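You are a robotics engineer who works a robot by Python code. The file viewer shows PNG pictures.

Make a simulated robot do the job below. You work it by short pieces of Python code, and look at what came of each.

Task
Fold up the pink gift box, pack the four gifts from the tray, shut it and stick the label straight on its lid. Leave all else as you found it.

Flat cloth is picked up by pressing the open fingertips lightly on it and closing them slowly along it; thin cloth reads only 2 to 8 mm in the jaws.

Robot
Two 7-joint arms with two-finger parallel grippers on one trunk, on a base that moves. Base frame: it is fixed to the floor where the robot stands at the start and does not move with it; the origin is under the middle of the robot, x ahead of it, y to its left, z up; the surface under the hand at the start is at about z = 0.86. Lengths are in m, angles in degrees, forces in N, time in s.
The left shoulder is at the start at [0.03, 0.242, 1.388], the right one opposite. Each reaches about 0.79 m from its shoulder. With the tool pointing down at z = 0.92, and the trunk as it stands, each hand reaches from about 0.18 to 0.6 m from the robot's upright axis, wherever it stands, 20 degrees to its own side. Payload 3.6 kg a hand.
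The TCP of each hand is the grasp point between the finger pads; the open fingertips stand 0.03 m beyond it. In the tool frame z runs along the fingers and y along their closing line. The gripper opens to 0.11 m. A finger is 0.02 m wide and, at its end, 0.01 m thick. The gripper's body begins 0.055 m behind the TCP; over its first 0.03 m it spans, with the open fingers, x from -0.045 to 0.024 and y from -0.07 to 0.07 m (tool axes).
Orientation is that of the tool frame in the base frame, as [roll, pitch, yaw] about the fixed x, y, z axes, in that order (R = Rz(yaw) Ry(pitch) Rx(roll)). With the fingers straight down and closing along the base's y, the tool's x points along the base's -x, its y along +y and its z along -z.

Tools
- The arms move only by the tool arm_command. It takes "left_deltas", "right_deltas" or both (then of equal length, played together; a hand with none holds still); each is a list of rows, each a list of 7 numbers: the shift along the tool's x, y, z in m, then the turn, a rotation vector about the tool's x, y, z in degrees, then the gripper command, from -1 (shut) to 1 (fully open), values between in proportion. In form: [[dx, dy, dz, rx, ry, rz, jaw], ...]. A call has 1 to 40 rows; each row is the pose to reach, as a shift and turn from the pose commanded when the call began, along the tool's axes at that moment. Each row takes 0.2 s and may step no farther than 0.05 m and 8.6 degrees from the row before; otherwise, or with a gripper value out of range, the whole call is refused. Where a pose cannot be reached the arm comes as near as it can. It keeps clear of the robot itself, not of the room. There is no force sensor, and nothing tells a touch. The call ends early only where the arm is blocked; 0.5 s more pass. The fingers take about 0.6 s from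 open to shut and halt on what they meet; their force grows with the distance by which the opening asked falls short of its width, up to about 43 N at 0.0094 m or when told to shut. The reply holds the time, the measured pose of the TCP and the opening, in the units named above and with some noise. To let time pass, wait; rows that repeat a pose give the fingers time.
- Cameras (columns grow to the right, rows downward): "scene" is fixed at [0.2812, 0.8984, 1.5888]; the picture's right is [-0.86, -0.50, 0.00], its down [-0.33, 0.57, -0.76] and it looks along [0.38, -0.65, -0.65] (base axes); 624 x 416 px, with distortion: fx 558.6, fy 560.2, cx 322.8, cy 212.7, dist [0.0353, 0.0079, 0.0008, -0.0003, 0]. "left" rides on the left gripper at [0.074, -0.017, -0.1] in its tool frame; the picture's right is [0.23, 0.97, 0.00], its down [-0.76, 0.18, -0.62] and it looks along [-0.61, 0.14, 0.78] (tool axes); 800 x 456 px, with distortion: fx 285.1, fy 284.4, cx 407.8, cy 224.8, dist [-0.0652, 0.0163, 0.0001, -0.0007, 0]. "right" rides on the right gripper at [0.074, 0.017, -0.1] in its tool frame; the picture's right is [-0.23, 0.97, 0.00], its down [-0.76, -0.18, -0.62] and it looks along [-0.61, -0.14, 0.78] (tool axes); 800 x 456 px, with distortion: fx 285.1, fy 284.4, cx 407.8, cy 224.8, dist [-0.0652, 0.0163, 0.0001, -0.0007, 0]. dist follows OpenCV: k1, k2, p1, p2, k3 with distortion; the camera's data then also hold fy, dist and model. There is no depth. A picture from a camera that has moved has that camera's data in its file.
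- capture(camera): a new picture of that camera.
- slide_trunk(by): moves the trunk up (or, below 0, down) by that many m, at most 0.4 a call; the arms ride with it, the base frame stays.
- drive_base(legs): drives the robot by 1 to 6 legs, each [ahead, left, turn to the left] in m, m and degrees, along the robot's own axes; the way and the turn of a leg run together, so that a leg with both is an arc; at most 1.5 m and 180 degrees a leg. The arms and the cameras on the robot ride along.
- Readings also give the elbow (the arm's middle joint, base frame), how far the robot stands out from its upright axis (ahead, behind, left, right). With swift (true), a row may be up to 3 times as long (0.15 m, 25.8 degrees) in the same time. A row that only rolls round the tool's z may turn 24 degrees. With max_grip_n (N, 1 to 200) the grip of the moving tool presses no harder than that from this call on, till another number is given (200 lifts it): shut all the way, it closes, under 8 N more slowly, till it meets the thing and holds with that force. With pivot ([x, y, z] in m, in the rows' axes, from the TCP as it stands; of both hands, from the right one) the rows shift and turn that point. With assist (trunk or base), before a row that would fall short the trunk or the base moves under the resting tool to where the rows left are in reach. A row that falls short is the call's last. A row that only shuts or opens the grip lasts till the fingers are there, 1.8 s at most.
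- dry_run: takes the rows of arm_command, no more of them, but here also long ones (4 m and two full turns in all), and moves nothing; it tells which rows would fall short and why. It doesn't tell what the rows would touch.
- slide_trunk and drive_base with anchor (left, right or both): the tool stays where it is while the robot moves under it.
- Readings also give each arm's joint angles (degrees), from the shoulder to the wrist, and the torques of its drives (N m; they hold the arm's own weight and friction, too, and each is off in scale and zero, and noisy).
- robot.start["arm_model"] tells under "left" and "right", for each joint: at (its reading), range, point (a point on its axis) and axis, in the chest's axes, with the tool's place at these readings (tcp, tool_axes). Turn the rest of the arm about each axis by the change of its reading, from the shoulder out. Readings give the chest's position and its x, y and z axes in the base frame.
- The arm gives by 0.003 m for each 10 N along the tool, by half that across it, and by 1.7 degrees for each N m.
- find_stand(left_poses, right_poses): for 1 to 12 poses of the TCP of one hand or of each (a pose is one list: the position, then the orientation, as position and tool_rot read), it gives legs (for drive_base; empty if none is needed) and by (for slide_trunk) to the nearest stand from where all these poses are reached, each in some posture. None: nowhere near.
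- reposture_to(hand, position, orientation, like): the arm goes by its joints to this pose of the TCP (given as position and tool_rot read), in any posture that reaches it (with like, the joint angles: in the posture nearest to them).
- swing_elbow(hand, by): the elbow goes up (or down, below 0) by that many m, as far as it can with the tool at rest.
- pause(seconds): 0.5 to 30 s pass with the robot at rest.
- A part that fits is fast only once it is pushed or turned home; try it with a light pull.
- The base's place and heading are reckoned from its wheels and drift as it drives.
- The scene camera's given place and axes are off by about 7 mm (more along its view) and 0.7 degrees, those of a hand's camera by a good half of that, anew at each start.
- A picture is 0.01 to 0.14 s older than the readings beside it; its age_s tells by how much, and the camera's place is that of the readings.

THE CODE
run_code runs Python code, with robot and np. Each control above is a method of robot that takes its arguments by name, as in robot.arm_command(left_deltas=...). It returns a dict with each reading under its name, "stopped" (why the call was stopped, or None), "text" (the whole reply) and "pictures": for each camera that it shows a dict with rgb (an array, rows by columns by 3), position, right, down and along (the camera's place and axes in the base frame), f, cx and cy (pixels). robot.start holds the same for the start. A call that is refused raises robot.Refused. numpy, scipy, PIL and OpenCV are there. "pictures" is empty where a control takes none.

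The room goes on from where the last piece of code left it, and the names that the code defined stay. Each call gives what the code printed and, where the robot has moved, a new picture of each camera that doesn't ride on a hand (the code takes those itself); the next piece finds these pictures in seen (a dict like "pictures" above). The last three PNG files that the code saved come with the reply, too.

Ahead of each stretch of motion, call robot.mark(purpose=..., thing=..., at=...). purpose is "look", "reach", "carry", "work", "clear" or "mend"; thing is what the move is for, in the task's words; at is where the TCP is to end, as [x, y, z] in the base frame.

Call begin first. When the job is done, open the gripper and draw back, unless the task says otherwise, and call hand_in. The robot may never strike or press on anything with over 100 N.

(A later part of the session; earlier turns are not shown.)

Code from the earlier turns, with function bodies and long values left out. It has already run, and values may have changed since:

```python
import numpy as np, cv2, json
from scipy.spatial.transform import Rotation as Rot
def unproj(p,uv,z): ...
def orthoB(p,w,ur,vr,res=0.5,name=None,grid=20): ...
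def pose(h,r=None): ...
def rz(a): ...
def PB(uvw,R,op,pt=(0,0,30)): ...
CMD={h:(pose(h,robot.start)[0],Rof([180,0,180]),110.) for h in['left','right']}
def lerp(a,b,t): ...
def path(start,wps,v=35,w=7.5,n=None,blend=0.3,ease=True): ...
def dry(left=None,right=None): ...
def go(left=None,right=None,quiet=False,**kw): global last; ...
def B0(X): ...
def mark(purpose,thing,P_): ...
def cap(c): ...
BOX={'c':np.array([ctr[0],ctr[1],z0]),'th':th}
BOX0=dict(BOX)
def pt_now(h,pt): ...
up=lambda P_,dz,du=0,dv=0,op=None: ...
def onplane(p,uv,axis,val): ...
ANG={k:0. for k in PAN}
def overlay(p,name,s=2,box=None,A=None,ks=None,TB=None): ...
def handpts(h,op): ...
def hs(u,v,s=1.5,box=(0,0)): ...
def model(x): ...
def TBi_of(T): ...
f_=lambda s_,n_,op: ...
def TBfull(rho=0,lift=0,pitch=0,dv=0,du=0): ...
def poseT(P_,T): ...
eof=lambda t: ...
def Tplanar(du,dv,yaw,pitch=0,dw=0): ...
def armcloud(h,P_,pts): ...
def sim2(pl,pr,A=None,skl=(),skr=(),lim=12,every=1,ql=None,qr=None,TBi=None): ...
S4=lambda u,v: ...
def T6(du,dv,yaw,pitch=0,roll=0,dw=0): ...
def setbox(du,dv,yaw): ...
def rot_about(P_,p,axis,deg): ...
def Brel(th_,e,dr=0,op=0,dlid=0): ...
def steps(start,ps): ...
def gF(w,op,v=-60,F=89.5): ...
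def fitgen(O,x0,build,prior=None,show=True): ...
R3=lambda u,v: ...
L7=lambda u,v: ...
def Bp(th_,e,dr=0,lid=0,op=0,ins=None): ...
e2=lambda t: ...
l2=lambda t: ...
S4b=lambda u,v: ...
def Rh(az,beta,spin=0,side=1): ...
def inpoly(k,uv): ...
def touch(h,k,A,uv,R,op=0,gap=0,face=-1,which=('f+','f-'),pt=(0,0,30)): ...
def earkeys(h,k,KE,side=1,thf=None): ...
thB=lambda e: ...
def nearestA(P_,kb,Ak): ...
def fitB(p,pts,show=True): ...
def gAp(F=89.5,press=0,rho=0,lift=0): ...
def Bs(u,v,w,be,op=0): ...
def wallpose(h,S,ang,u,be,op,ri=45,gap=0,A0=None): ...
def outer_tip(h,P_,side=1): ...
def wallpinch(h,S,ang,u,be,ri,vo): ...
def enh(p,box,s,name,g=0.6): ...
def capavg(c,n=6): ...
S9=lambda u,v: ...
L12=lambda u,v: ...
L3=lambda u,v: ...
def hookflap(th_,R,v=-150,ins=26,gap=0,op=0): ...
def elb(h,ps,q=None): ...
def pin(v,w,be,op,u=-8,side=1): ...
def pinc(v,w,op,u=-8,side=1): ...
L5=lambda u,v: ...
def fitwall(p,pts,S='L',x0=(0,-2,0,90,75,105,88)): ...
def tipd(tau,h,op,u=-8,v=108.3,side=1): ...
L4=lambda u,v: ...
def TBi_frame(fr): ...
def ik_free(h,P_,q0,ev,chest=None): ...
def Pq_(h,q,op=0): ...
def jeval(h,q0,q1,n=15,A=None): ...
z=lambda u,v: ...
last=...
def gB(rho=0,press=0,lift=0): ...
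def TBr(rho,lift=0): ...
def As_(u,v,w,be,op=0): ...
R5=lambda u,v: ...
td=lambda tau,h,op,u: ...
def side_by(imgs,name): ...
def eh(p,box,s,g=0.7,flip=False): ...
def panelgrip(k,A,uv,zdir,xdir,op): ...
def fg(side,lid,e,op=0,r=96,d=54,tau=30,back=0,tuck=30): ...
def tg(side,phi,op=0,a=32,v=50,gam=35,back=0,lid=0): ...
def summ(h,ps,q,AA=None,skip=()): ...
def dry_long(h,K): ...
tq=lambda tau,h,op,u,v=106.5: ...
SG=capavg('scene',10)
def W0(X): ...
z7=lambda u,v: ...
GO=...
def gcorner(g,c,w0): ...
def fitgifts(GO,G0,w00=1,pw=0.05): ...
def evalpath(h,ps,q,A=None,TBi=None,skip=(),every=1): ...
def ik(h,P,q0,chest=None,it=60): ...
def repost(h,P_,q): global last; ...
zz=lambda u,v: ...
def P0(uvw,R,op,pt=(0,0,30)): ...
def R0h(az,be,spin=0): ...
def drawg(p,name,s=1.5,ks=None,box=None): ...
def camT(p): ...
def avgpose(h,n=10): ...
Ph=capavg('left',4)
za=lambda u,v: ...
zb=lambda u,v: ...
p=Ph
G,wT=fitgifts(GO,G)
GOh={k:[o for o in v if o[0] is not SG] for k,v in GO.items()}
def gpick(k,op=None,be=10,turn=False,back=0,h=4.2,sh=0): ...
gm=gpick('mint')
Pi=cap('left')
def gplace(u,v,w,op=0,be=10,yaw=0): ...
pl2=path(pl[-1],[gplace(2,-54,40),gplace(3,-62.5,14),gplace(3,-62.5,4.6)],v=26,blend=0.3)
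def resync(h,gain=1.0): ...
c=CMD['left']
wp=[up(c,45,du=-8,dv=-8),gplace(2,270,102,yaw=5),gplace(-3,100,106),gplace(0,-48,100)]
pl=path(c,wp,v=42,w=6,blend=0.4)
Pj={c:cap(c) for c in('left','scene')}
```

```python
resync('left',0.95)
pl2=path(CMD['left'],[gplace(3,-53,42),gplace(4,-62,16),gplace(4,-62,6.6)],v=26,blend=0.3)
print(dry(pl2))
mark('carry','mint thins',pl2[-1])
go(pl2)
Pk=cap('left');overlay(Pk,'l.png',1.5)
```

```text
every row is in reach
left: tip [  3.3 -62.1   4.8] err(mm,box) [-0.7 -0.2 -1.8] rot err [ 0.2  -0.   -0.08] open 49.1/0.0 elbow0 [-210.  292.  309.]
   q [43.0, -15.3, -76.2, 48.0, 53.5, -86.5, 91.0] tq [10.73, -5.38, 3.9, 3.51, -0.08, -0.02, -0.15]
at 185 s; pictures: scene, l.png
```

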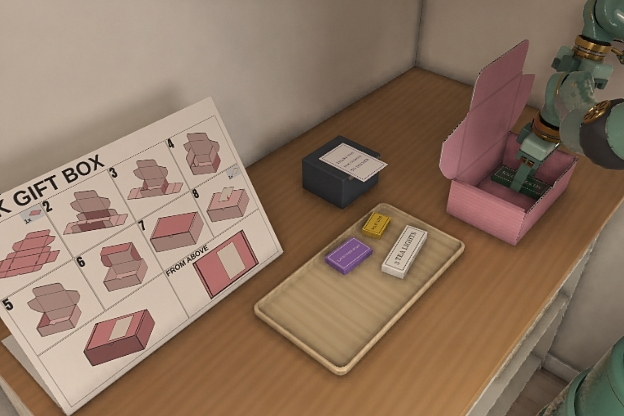

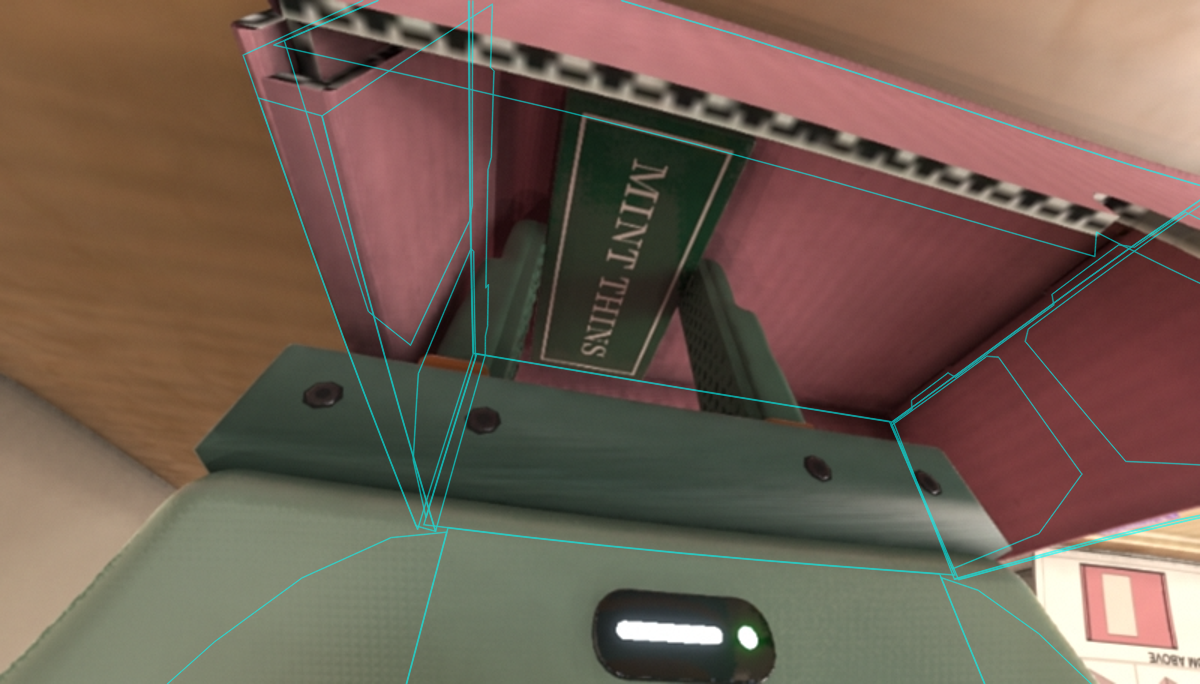

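```python
c=CMD['left']
hov=gpick('tea',turn=True,back=58,op=58)
a=[(c[0],c[1],55.),gplace(3,-61.5,22,55),gplace(1,-56,58,55),gplace(-3,-48,92,55)]
pl=a+path(a[-1],[gplace(-12,10,110,56,yaw=-10),gplace(-15,205,108,58,yaw=-58),hov],v=42,w=8,blend=0.4,ease=False)
pl=pl[:-1]+[lerp(pl[-2],hov,0.72),hov]
sim2(pl,None,ANG,[],[],14);print(steps(c,pl).max(0),dry(pl))
```

```text
0 |L [  4 -62   7] e0 dq1 m7j2 el289 {'f+:table': 7, 'f+:base': 5, 'f-:table': 7, 'f-:base': 5, 'f-:eFR': 7, 'f-:eBR': 7, 'f-:oR': 9, 'f-:bR': 2, 'f-:iR': 0, 'body:eFR': 13, 'body:oR': 7, 'body:bR': 4, 'body:iR': 6} |R [  15 -213   92] e0 dq0 m34j6 el-160 {} hh53
 1 |L [  3 -62  22] e0 dq5 m9j2 el297 {'f-:eFR': 8, 'f-:eBR': 8, 'f-:oR': 9, 'f-:bR': 3, 'f-:iR': 1} |R [  15 -213   92] e0 dq0 m34j6 el-160 {} hh44
 2 |L [  1 -56  58] e0 dq11 m12j2 el315 {'f-:bR': 9, 'f-:iR': 7} |R [  15 -213   92] e0 dq0 m34j6 el-160 {} hh39
 3 |L [ -3 -48  92] e0 dq10 m15j2 el329 {} |R [  15 -213   92] e0 dq0 m34j6 el-160 {} hh42
 4 |L [ -9 -12 103] e0 dq11 m22j2 el371 {} |R [  15 -213   92] e0 dq0 m34j6 el-160 {} hh79
 5 |L [-11  22 108] e0 dq8 m29j2 el409 {} |R [  15 -213   92] e0 dq0 m34j6 el-160 {} hh112
 6 |L [-12  53 109] e0 dq9 m36j2 el443 {} |R [  15 -213   92] e0 dq0 m34j6 el-160 {} hh139
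 7 |L [-13  83 109] e0 dq10 m42j2 el475 {} |R [  15 -213   92] e0 dq0 m34j6 el-160 {} hh168
 8 |L [-13 113 109] e0 dq11 m40j4 el505 {} |R [  15 -213   92] e0 dq0 m34j6 el-160 {} hh199
 9 |L [-13 142 108] e0 dq11 m38j4 el532 {} |R [  15 -213   92] e0 dq0 m34j6 el-160 {} hh231
10 |L [-11 172 107] e0 dq12 m37j4 el556 {} |R [  15 -213   92] e0 dq0 m34j6 el-160 {} hh265
11 |L [ -5 201 102] e0 dq13 m39j4 el574 {} |R [  15 -213   92] e0 dq0 m34j6 el-160 {} hh299
12 |L [ 11 229  93] e0 dq15 m43j4 el583 {} |R [  15 -213   92] e0 dq0 m34j6 el-160 {} hh332
13 |L [ 35 254  79] e0 dq16 m52j4 el580 {} |R [  15 -213   92] e0 dq0 m34j6 el-160 {} hh364
14 |L [ 53 271  68] e0 dq11 m60j4 el575 {} |R [  15 -213   92] e0 dq0 m34j6 el-160 {} hh387
15 |L [ 60 278  64] e0 dq4 m61j2 el572 {} |R [  15 -213   92] e0 dq0 m34j6 el-160 {} hh397
[38.33764495  7.30265693] every row is in reach
at 185 s; pictures: scene
```

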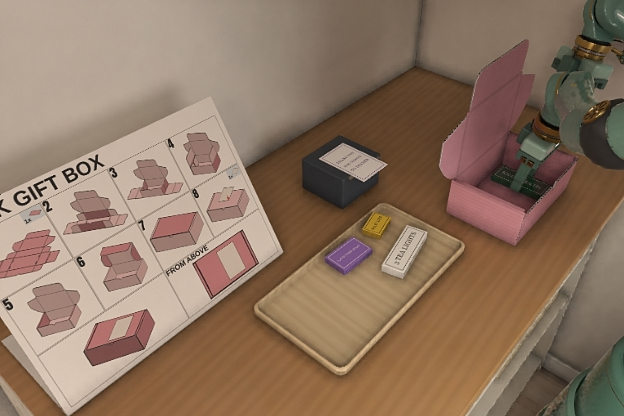

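```python
pl[0]=up(c,0,dv=1.3,op=55);pl[1]=gplace(3,-60.3,22,55)
mark('clear','mint thins',pl[3])
go(pl[:1],quiet=True,max_grip_n=200)
mark('reach','tea lights',hov)
go(pl[1:])
Pl={c_:capavg(c_,3) for c_ in('left','scene')}
drawg(Pl['left'],'l.png',1.8,['tea','soap','match']);overlay(Pl['scene'],'s.png',4,(400,10,624,280))
```

```text
left: tip [ 59.8 279.3  63.7] err(mm,box) [-0.4  1.  -0.4] rot err [ 0.08  0.12 -0.1 ] open 57.5/58.0 elbow0 [-227.  575.  338.]
   q [43.0, 38.3, -59.2, 81.4, 87.6, -88.6, -17.9] tq [11.88, 5.78, 6.29, 2.1, 0.04, 0.19, -0.16]
at 189 s; pictures: scene, l.png, s.png
```

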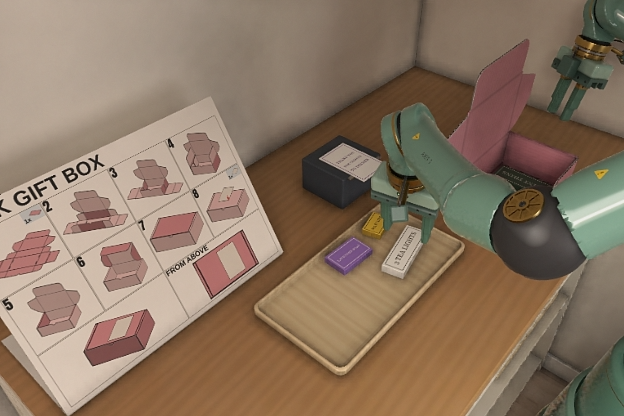

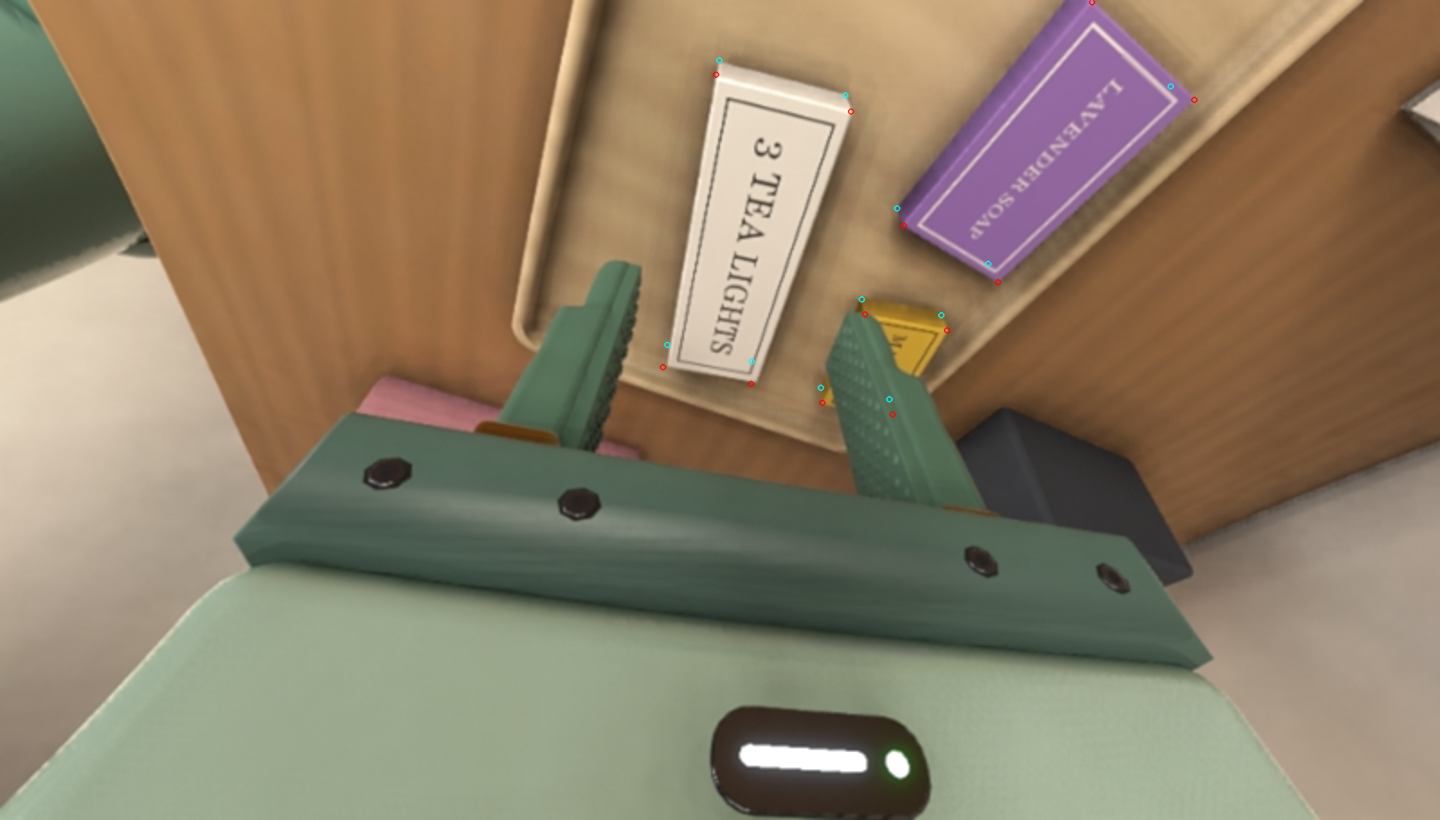

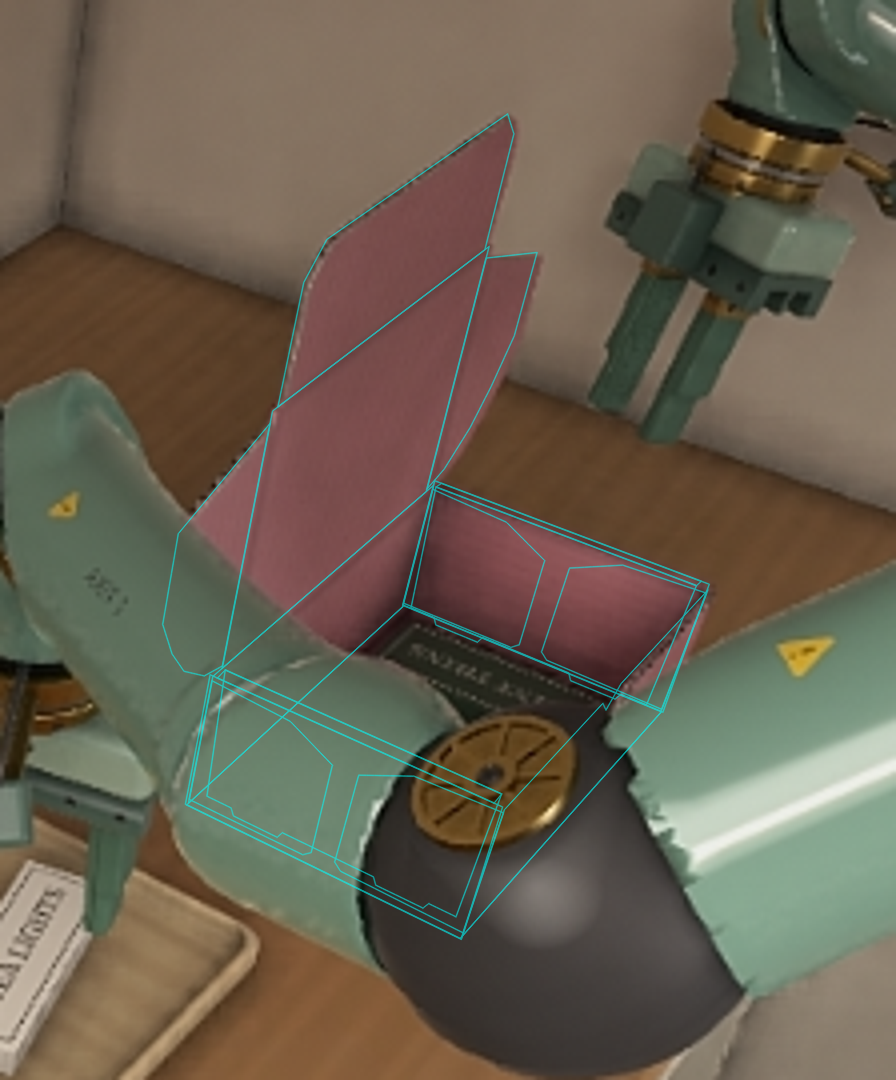

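```python
if 'handpts0' not in globals(): handpts0=handpts
HELD={}
def handpts(h,op):
    D=handpts0(h,op)
    if h in HELD: D['held']=HELD[h]
    return D
def hold(k,h='left'):
    g=G[k];X=np.array([gcorner(g,(a_,b_,t_),wT) for a_ in np.linspace(-1,1,9) for b_ in np.linspace(-1,1,9) for t_ in(0,1) if max(abs(a_),abs(b_))==1])
    t,R=pose(h);HELD[h]=(W0(X)-t)@R*1000
gt=gpick('tea',turn=True,h=5,sh=0.7)
pl=path(CMD['left'],[gt],v=25)
mark('reach','tea lights',gt)
go(pl,quiet=True)
go([(gt[0],gt[1],0.)],max_grip_n=20)
hold('tea')
c=CMD['left']
wp=[up(c,42,du=-14,dv=2),gplace(8,240,100,yaw=-52),gplace(-10,120,107,yaw=-10),gplace(0,-2,100)]
pl=path(c,wp,v=42,w=8,blend=0.4)
sim2([(a_[0],a_[1],41.) for a_ in pl],None,ANG,[('held','gifts'),('held','tray'),('f+','gifts'),('f-','gifts')],[],20);print(dry(pl))
Pi=cap('left');drawg(Pi,'l.png',1.5,['tea'])
```

```text
left: tip [ 61.5 269.9   8. ] err(mm,box) [-1.5  1.2  0.2] rot err [ 0.15  0.24 -0.11] open 39.6/0.0 elbow0 [-226.  544.  316.]
   q [40.4, 32.1, -59.7, 70.2, 81.8, -80.8, -25.6] tq [12.3, 5.32, 5.22, 2.35, -0.09, 0.1, -0.19]
 0 |L [ 56 270  29] e0 dq6 m58j2 el559 {'f+:tray': 13, 'f-:tray': 13} |R [  15 -213   92] e0 dq0 m34j6 el-160 {} hh391
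 1 |L [ 40 263  60] e0 dq14 m57j4 el578 {} |R [  15 -213   92] e0 dq0 m34j6 el-160 {} hh375
 2 |L [ 27 254  77] e0 dq14 m50j4 el587 {} |R [  15 -213   92] e0 dq0 m34j6 el-160 {} hh357
 3 |L [ 16 242  90] e0 dq14 m44j4 el590 {} |R [  15 -213   92] e0 dq0 m34j6 el-160 {} hh339
 4 |L [  9 226  97] e0 dq13 m41j4 el584 {} |R [  15 -213   92] e0 dq0 m34j6 el-160 {} hh317
 5 |L [  3 206 102] e0 dq13 m39j4 el573 {} |R [  15 -213   92] e0 dq0 m34j6 el-160 {} hh293
 6 |L [  0 183 103] e0 dq13 m38j4 el557 {'held:dL': 14} |R [  15 -213   92] e0 dq0 m34j6 el-160 {} hh269
 7 |L [ -4 161 105] e0 dq12 m38j4 el538 {'held:bL': 19, 'held:dL': 11} |R [  15 -213   92] e0 dq0 m34j6 el-160 {} hh246
 8 |L [ -6 134 105] e0 dq12 m40j4 el513 {'held:bL': 18, 'held:dL': 14} |R [  15 -213   92] e0 dq0 m34j6 el-160 {} hh221
 9 |L [ -7  96 105] e0 dq12 m42j2 el476 {'held:lid': 16, 'held:bL': 18, 'held:iL': 20, 'held:dL': 16} |R [  15 -213   92] e0 dq0 m34j6 el-160 {} hh187
10 |L [ -5  55 103] e0 dq8 m34j2 el435 {'held:lid': 14} |R [  15 -213   92] e0 dq0 m34j6 el-160 {} hh147
11 |L [ -1  14 101] e0 dq8 m27j2 el393 {'held:lid': 12} |R [  15 -213   92] e0 dq0 m34j6 el-160 {} hh105
12 |L [  0  -2 100] e0 dq4 m23j2 el376 {'held:lid': 11} |R [  15 -213   92] e0 dq0 m34j6 el-160 {} hh88
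every row is in reach
at 192 s; pictures: scene, l.png
```

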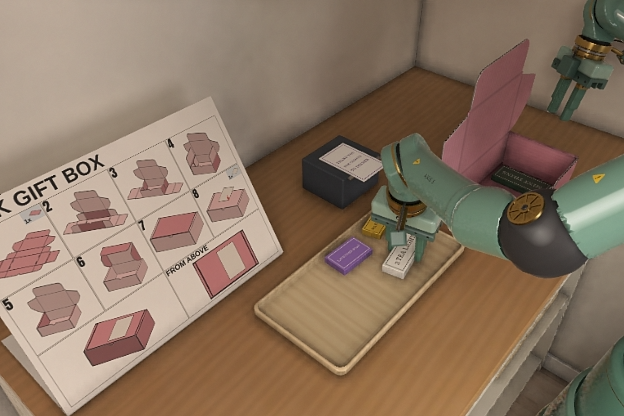

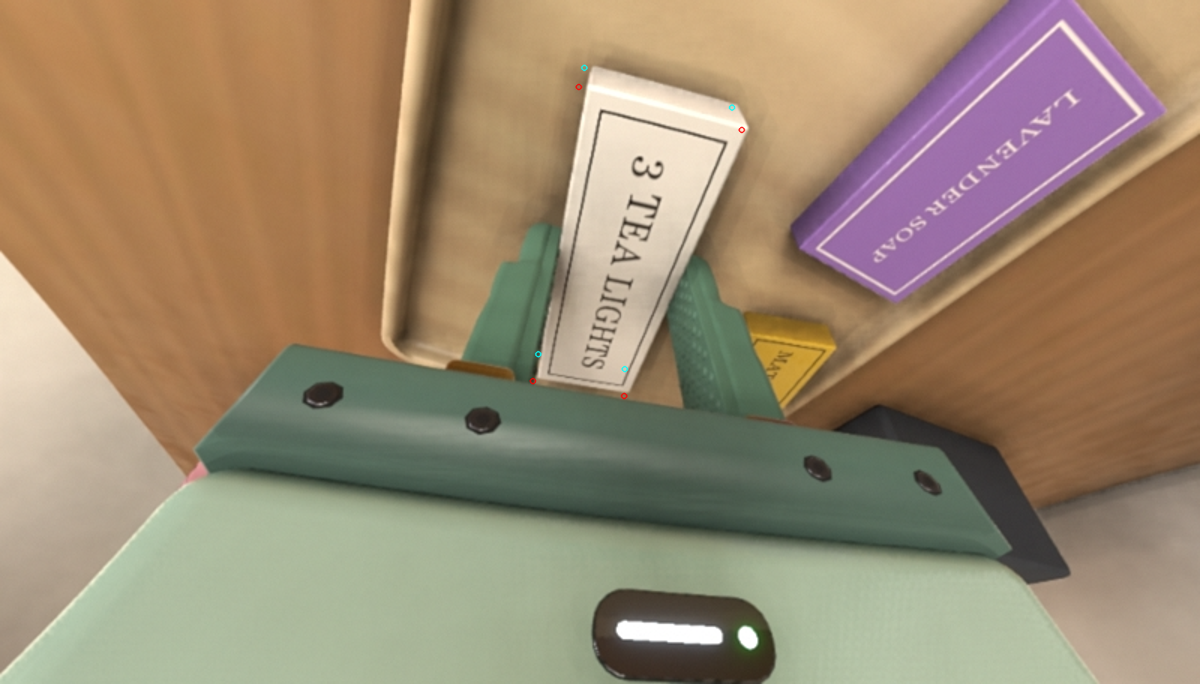

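```python
wp=[up(c,42,du=-16,dv=2),gplace(2,240,100,yaw=-52),gplace(-14,120,107,yaw=-10),gplace(-1,-2,98)]
pl=path(c,wp,v=42,w=8,blend=0.4)
mark('carry','tea lights',pl[-1])
go(pl)
Pj={c_:cap(c_) for c_ in('left','scene')}
im=overlay(Pj['left'],'l.png',1.5);overlay(Pj['scene'],'s.png',4,(400,10,624,280))
```

```text
left: tip [-4.1 -3.2 97.7] err(mm,box) [-3.2 -1.1 -0.3] rot err [-0.   -0.1  -0.41] open 39.6/0.0 elbow0 [-193.  377.  303.]
   q [44.0, 0.6, -70.6, 82.7, 68.4, -114.4, 106.6] tq [11.01, -3.1, 5.06, 4.01, -0.04, -0.04, -0.12]
at 195 s; pictures: scene, l.png, s.png
```

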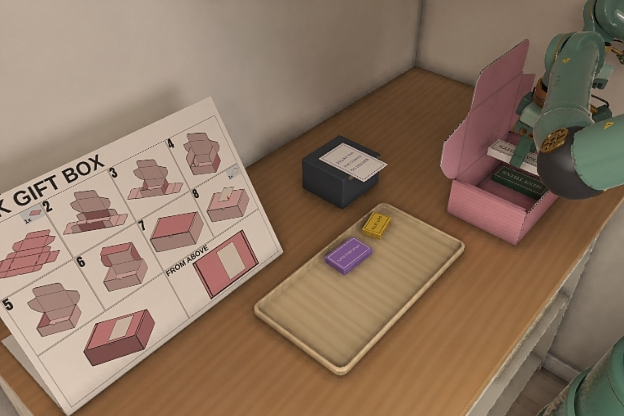

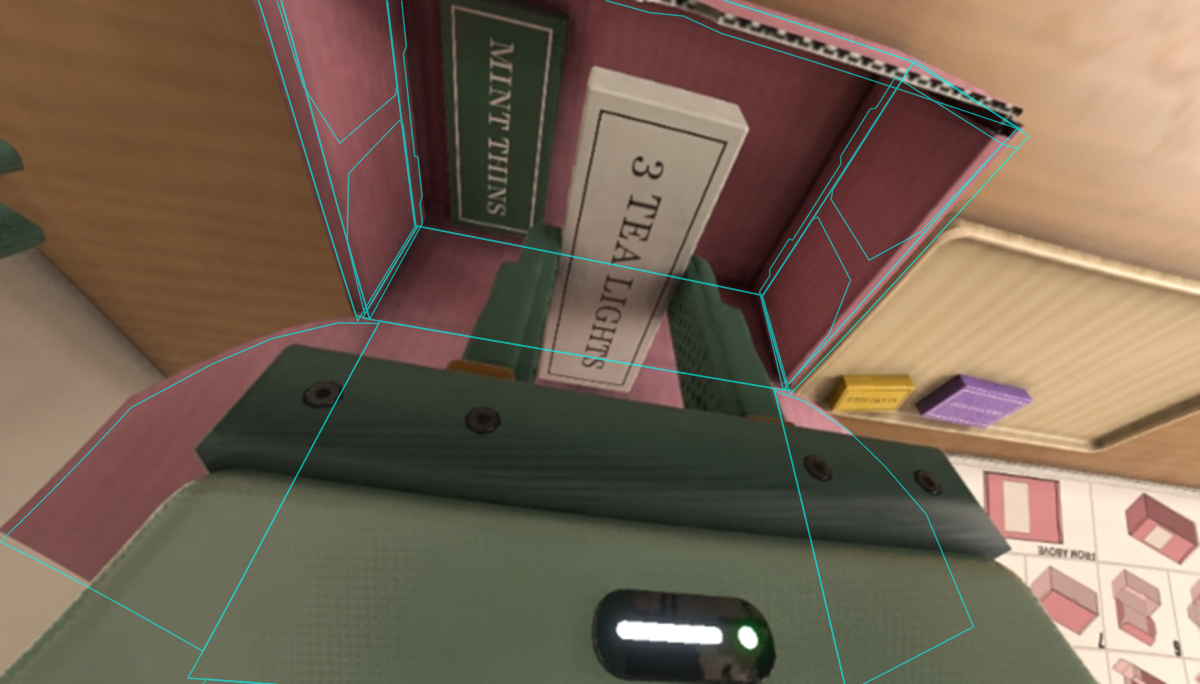

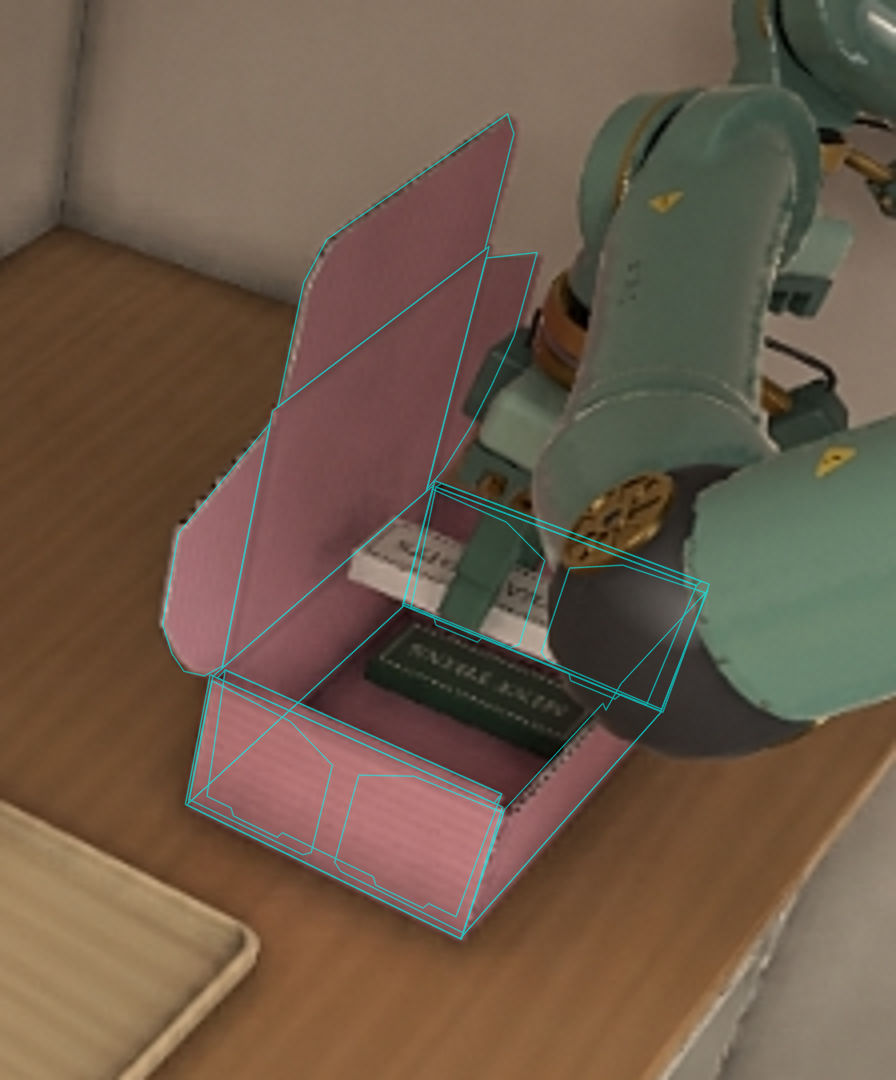

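```python
p=Pj['left']
m=[onplane(p,np.array([hs(*uv)]),2,13.5) for uv in((452,227),(531,238),(567,16),(548,130),(443,60))]
print(np.round(np.vstack(m),1))
resync('left',0.9)
vt=-2.5
pl2=path(CMD['left'],[gplace(2,vt+1,40),gplace(3,vt,16),gplace(3,vt,5.4)],v=27,blend=0.3)
if max(np.vstack(m)[:,1])<-34.5:
    mark('carry','tea lights',pl2[-1])
    go(pl2)
    Pk=cap('left');overlay(Pk,'l.png',1.5)
```

```text
[[ 57.6 -85.5  13.5]
 [ 54.5 -41.2  13.5]
 [-54.6 -36.5  13.5]
 [ -8.2 -38.6  13.5]
 [-27.9 -85.6  13.5]]
left: tip [3.6 0.4 4.8] err(mm,box) [ 0.6  2.8 -0.5] rot err [0.3  0.1  0.24] open 39.6/0.0 elbow0 [-210.  358.  287.]
   q [40.6, -2.9, -74.5, 64.1, 55.4, -92.2, 93.1] tq [11.06, -3.49, 4.69, 3.62, -0.17, 0.12, -0.16]
at 196 s; pictures: scene, l.png
```

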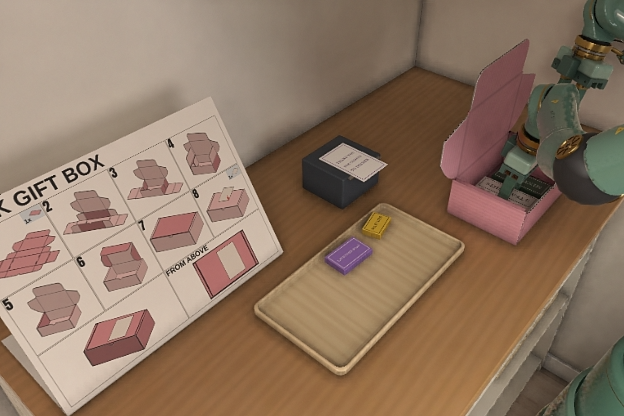

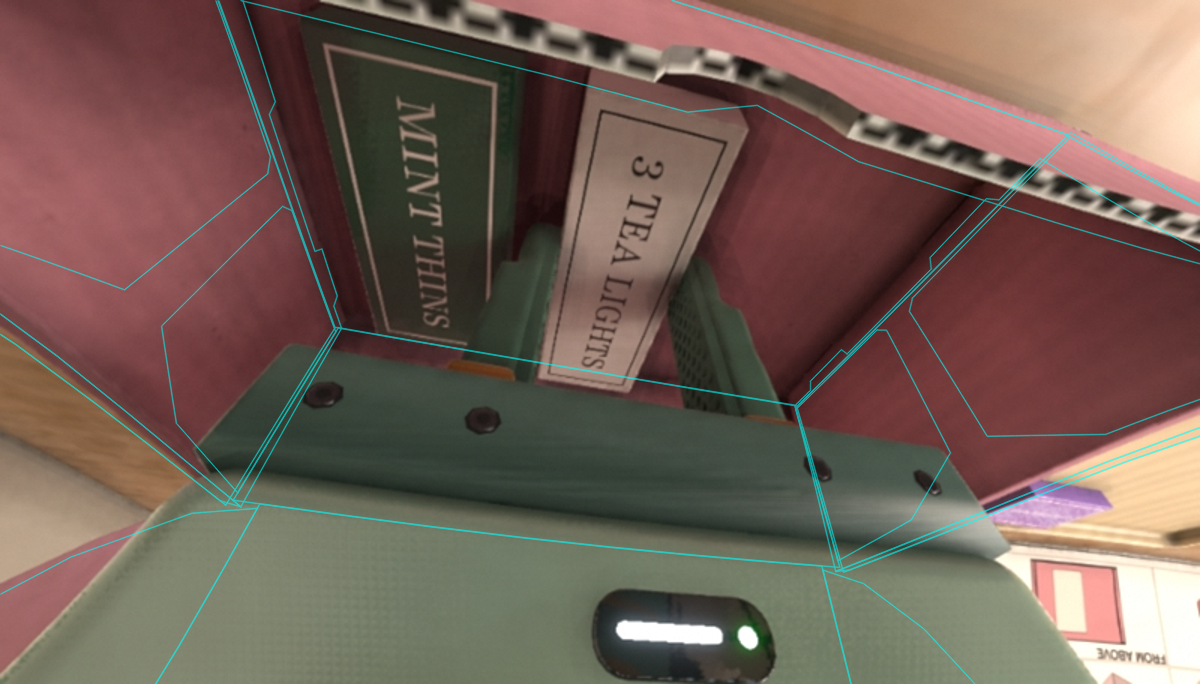

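```python
c=CMD['left'];HELD.clear()
s1=up(c,0.6,dv=-4.5)
hov=gpick('soap',turn=True,back=58,op=58,sh=-1.5)
a=[up(s1,0,op=46),gplace(3,-6.5,24,46),gplace(0,-2,60,48),gplace(-6,12,96,50)]
pl=a+path(a[-1],[gplace(-14,70,112,52,yaw=-14),gplace(-8,245,108,58,yaw=-62),hov],v=42,w=8,blend=0.4,ease=False)
pl=pl[:-1]+[lerp(pl[-2],hov,0.72),hov]
r,_=evalpath('left',pl[3:],last['left_joint angles'],ANG);print(r,steps(s1,pl).max(0),dry(pl))
if r['cl']>=10:
    mark('carry','tea lights',s1)
    go([s1],quiet=True);print(pt_now('left',(0,0,30)))
    mark('clear','tea lights',pl[3])
    go(pl[:1],quiet=True,max_grip_n=200)
    mark('reach','lavender soap',hov)
    go(pl[1:])
    Pl={c_:capavg(c_,3) for c_ in('left','scene')}
    drawg(Pl['left'],'l.png',1.8,['soap','match']);overlay(Pl['scene'],'s.png',4,(400,10,624,280))
```

```text
{'emin': 389, 'emax': 597, 'eend': 531, 'mg': 26, 'err': np.float64(0.0), 'cl': 26, 'worst': (2, 'f+:bL'), 'n': 14} [41.81171083  7.96414858] every row is in reach
[ 3.9 -5.6  6.3]
left: tip [131.9 355.6  63.3] err(mm,box) [ 0.5  1.8 -0.9] rot err [-0.2   0.01  0.33] open 57.7/58.0 elbow0 [-181.  534.  363.]
   q [52.9, 29.2, -53.8, 46.3, 93.5, -90.8, -57.7] tq [14.7, 6.65, 5.11, 2.15, 0.07, 0.16, -0.2]
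at 201 s; pictures: scene, l.png, s.png
```

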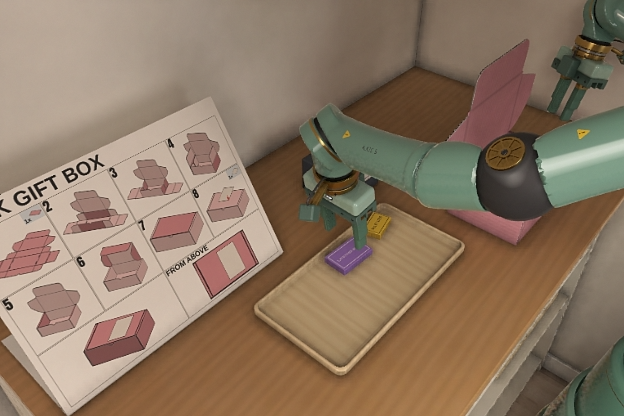

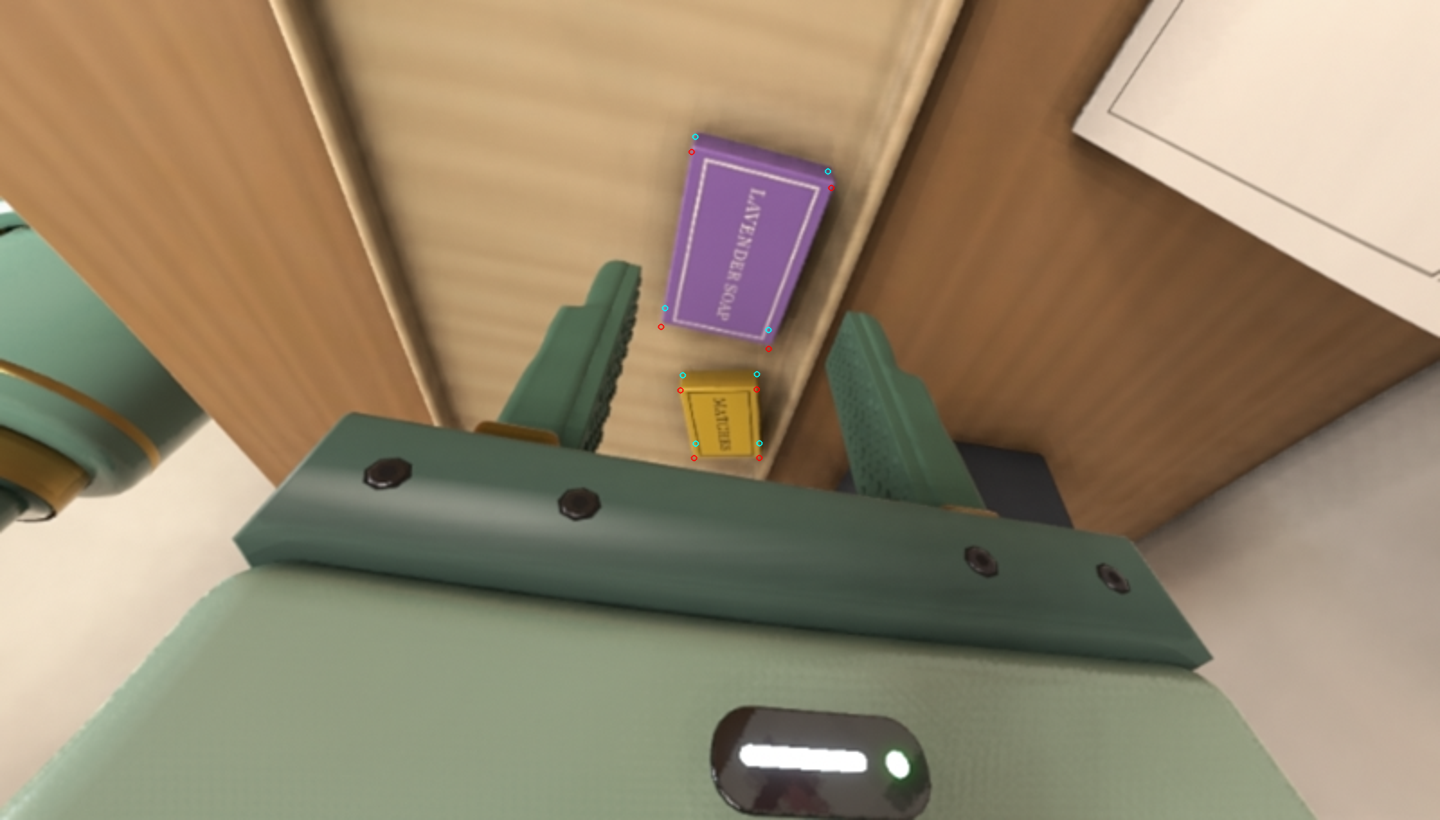

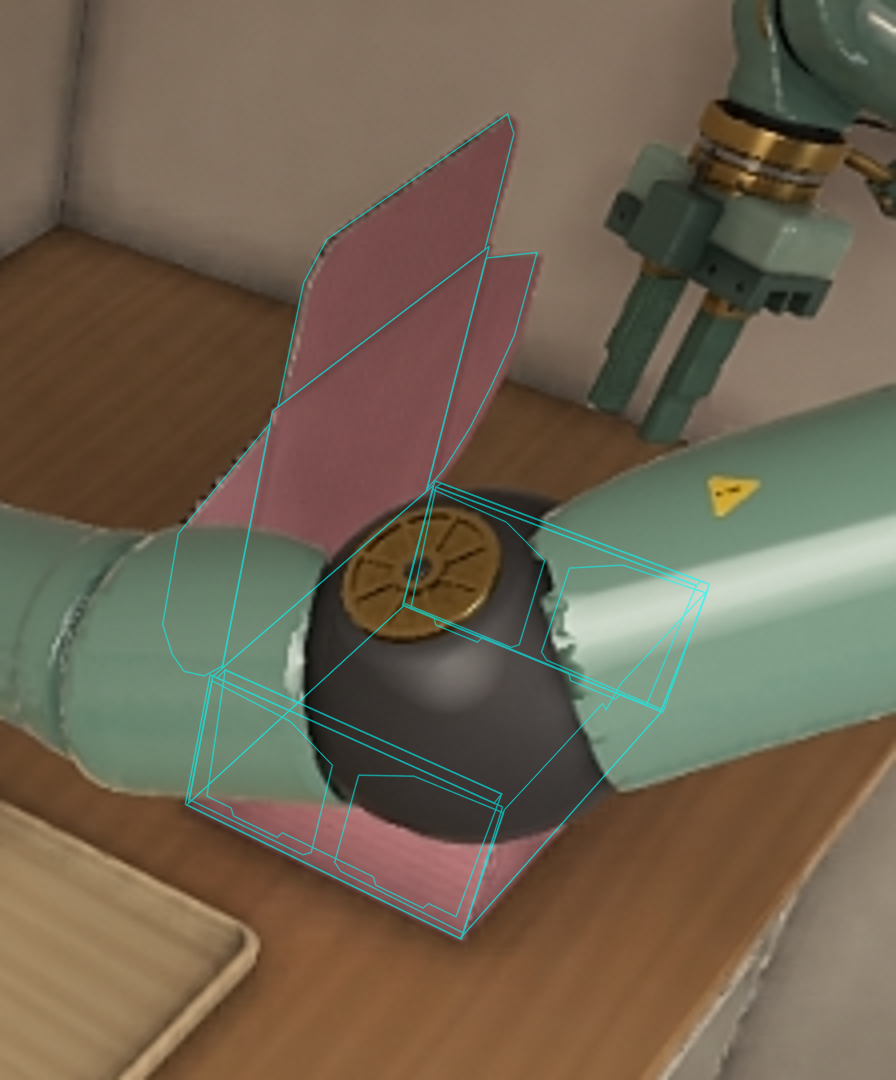

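```python
p=Pl['left']
old=dict(BOX);BOX.update(BOX0)
try:
    orthoB(p,14,(50,170),(330,520),0.2,'l.png',10)
finally: BOX.update(old)
print(dry([gpick('soap',turn=True,h=5,op=54)]) if False else dry(path(CMD['left'],[gpick('soap',turn=True,h=5,op=54)],v=25)))
```

```text
every row is in reach
at 201 s; pictures: scene, l.png
```

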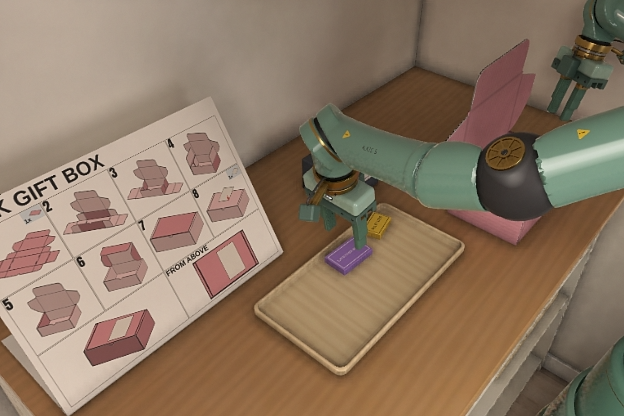

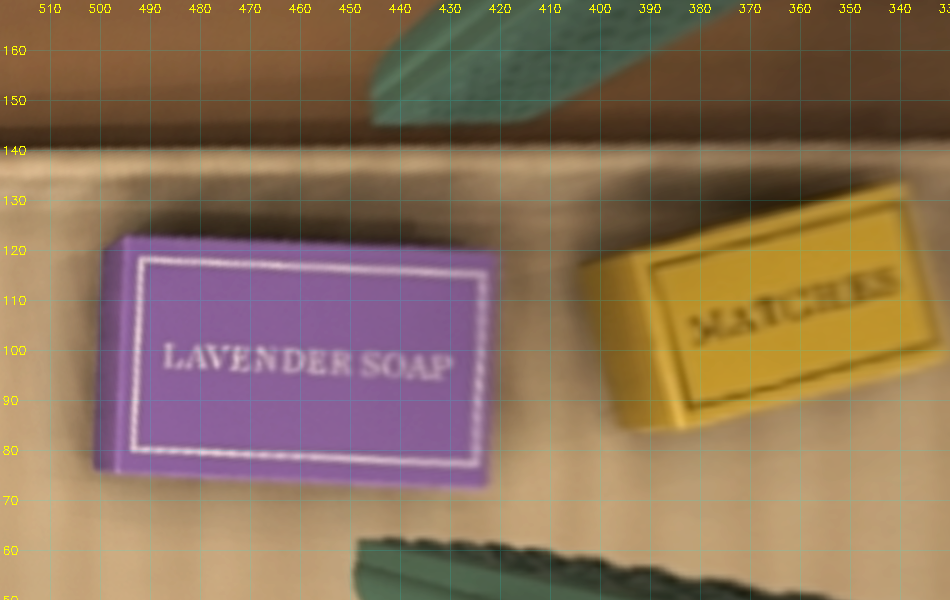

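```python
G['soap'][:2]=[97.7,459.0];G['soap'][3]=47.5
resync('left',0.7)
gs=gpick('soap',turn=True,h=5,op=54,sh=-1.3);gs1=gpick('soap',turn=True,h=5,op=54,sh=-1.3,back=15)
pl=path(CMD['left'],[gs1],v=25)
mark('reach','lavender soap',gs)
go(pl)
t,R=pose('left');print('back finger inner face',B0(t+R@np.array([0,last['left_opening']/2,.03])).round(1))
Pm=capavg('left',2)
old=dict(BOX);BOX.update(BOX0)
try: orthoB(Pm,17,(50,170),(400,520),0.15,'l.png',10)
finally: BOX.update(old)
```

```text
left: tip [130.3 349.5  23.8] err(mm,box) [-1.3  1.7  1.2] rot err [ 0.22  0.48 -0.16] open 54.7/54.0 elbow0 [-168.  496.  355.]
   q [53.1, 22.6, -53.9, 33.0, 89.8, -84.0, -66.9] tq [15.9, 5.59, 3.89, 1.6, 0.05, 0.06, -0.18]
back finger inner face [122.3 462.3  23.6]
at 202 s; pictures: scene, l.png
```

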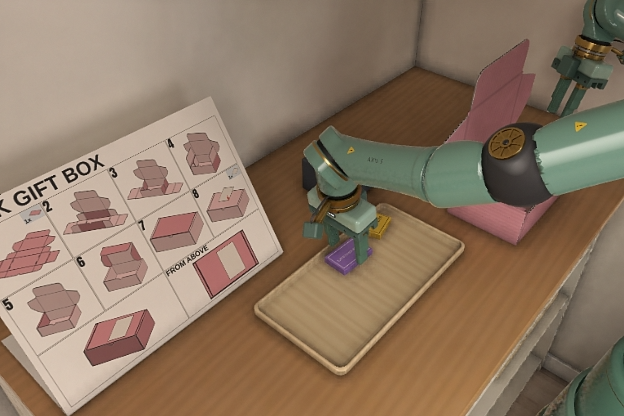

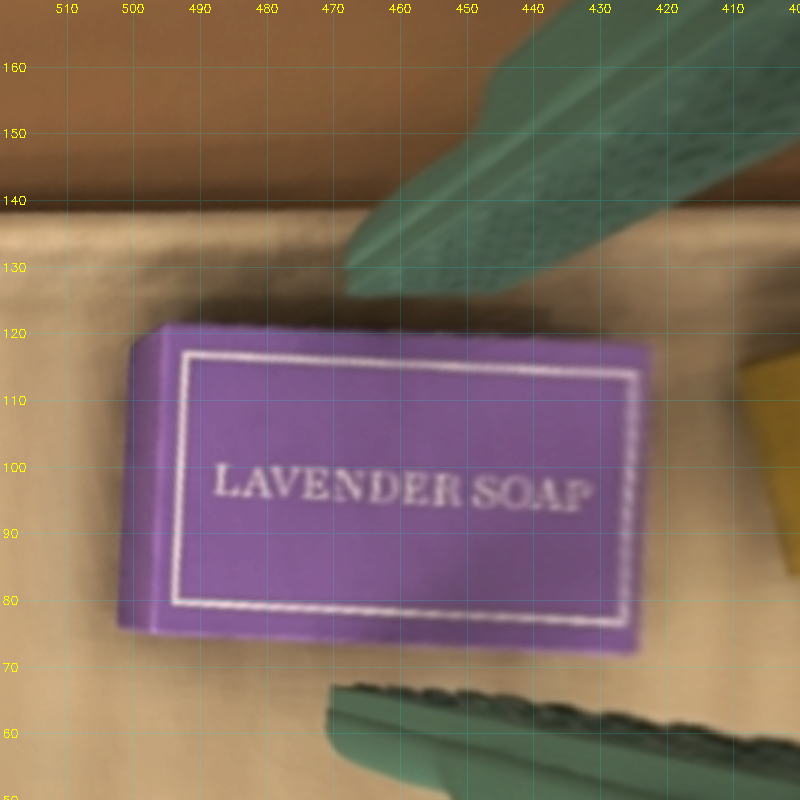

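```python
gs=up(gs,-0.7,du=0.3)
go([lerp(CMD['left'],gs,0.6),gs])
go([(gs[0],gs[1],0.)],max_grip_n=20)
hold('soap')
c=CMD['left']
wp=[up(c,45,du=-16,dv=0),gplace(14,245,98,yaw=-56),gplace(0,135,106,yaw=-12),gplace(14,59,98)]
pl=path(c,wp,v=42,w=8,blend=0.4)
r,_=evalpath('left',[(a_[0],a_[1],47.) for a_ in pl[1:]],last['left_joint angles'],ANG,skip=[('held','gifts'),('held','tray'),('f+','gifts'),('f-','gifts')]);print(r,dry(pl))
Pi=cap('left');drawg(Pi,'l.png',1.5,['soap','match'])
```

```text
left: tip [131.4 346.1   7.7] err(mm,box) [-0.3  0.9  0.6] rot err [ 0.22  0.48 -0.16] open 54.7/54.0 elbow0 [-161.  480.  356.]
   q [54.1, 18.8, -53.6, 24.4, 88.6, -80.2, -72.6] tq [15.98, 5.35, 2.69, 2.15, 0.04, 0.13, -0.11]
left: tip [130.7 347.6   8.8] err(mm,box) [-1.1  2.5  1.7] rot err [ 0.22  0.39 -0.14] open 46.8/0.0 elbow0 [-162.  478.  357.]
   q [54.3, 18.6, -53.5, 24.1, 88.6, -80.2, -72.8] tq [15.69, 4.14, 3.05, 2.25, -0.05, 0.23, -0.14]
{'emin': 428, 'emax': 590, 'eend': 428, 'mg': 33, 'err': np.float64(0.0), 'cl': 12, 'worst': (11, 'held:bL'), 'n': 13} every row is in reach
at 204 s; pictures: scene, l.png
```

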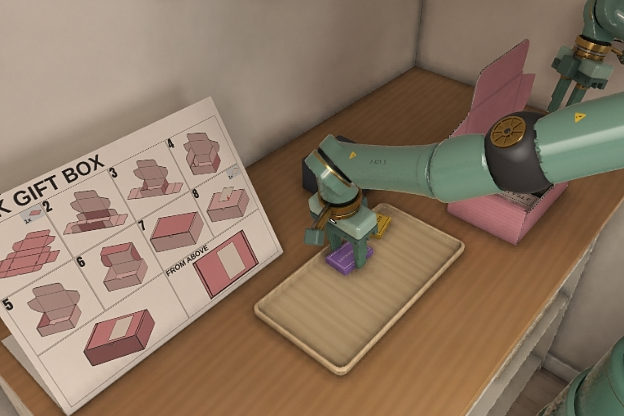

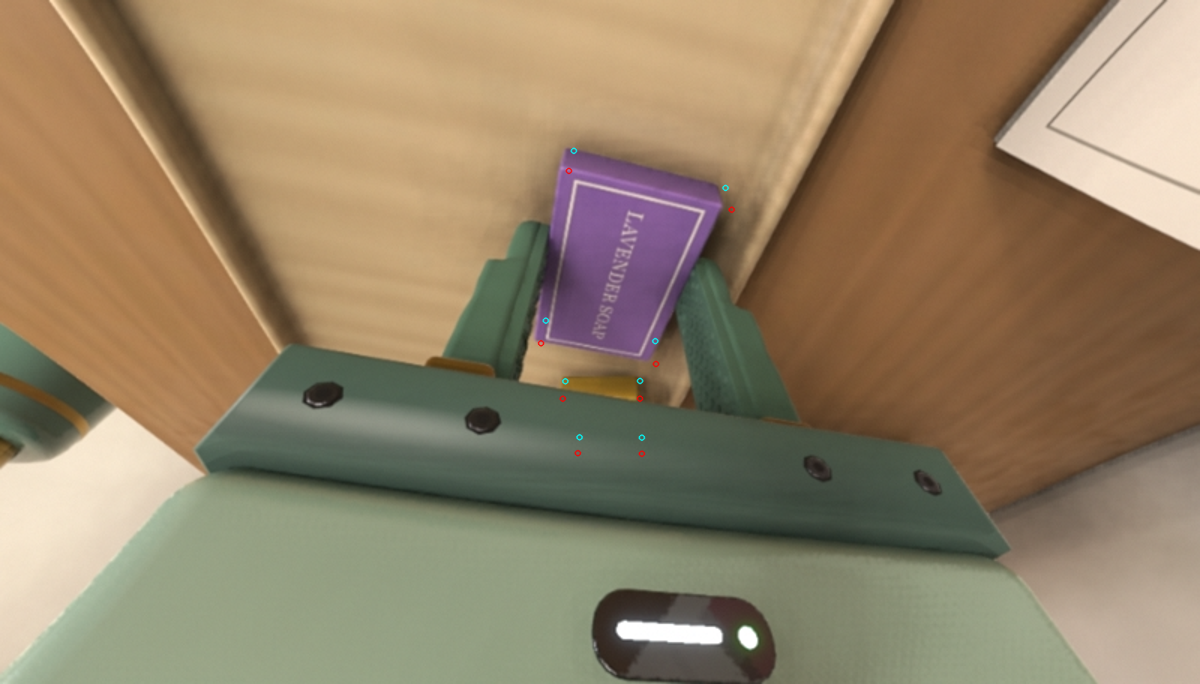

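```python
wp=[up(c,45,du=-16,dv=0),gplace(14,245,100,yaw=-56),gplace(0,135,108,yaw=-12),gplace(16,58,100)]
pl=path(c,wp,v=42,w=8,blend=0.4)
mark('carry','lavender soap',pl[-1])
go(pl)
Pj={c_:cap(c_) for c_ in('left',)}
im=overlay(Pj['left'],'l.png',1.5)
```

```text
left: tip [ 15.9  58.9 100.6] err(mm,box) [-0.   0.7  0.7] rot err [ 0.39  0.1  -0.24] open 46.8/0.0 elbow0 [-195.  427.  300.]
   q [43.8, 9.8, -67.4, 89.2, 71.3, -114.8, 102.9] tq [11.39, -0.76, 5.62, 3.28, -0.24, 0.05, -0.17]
at 208 s; pictures: scene, l.png
```

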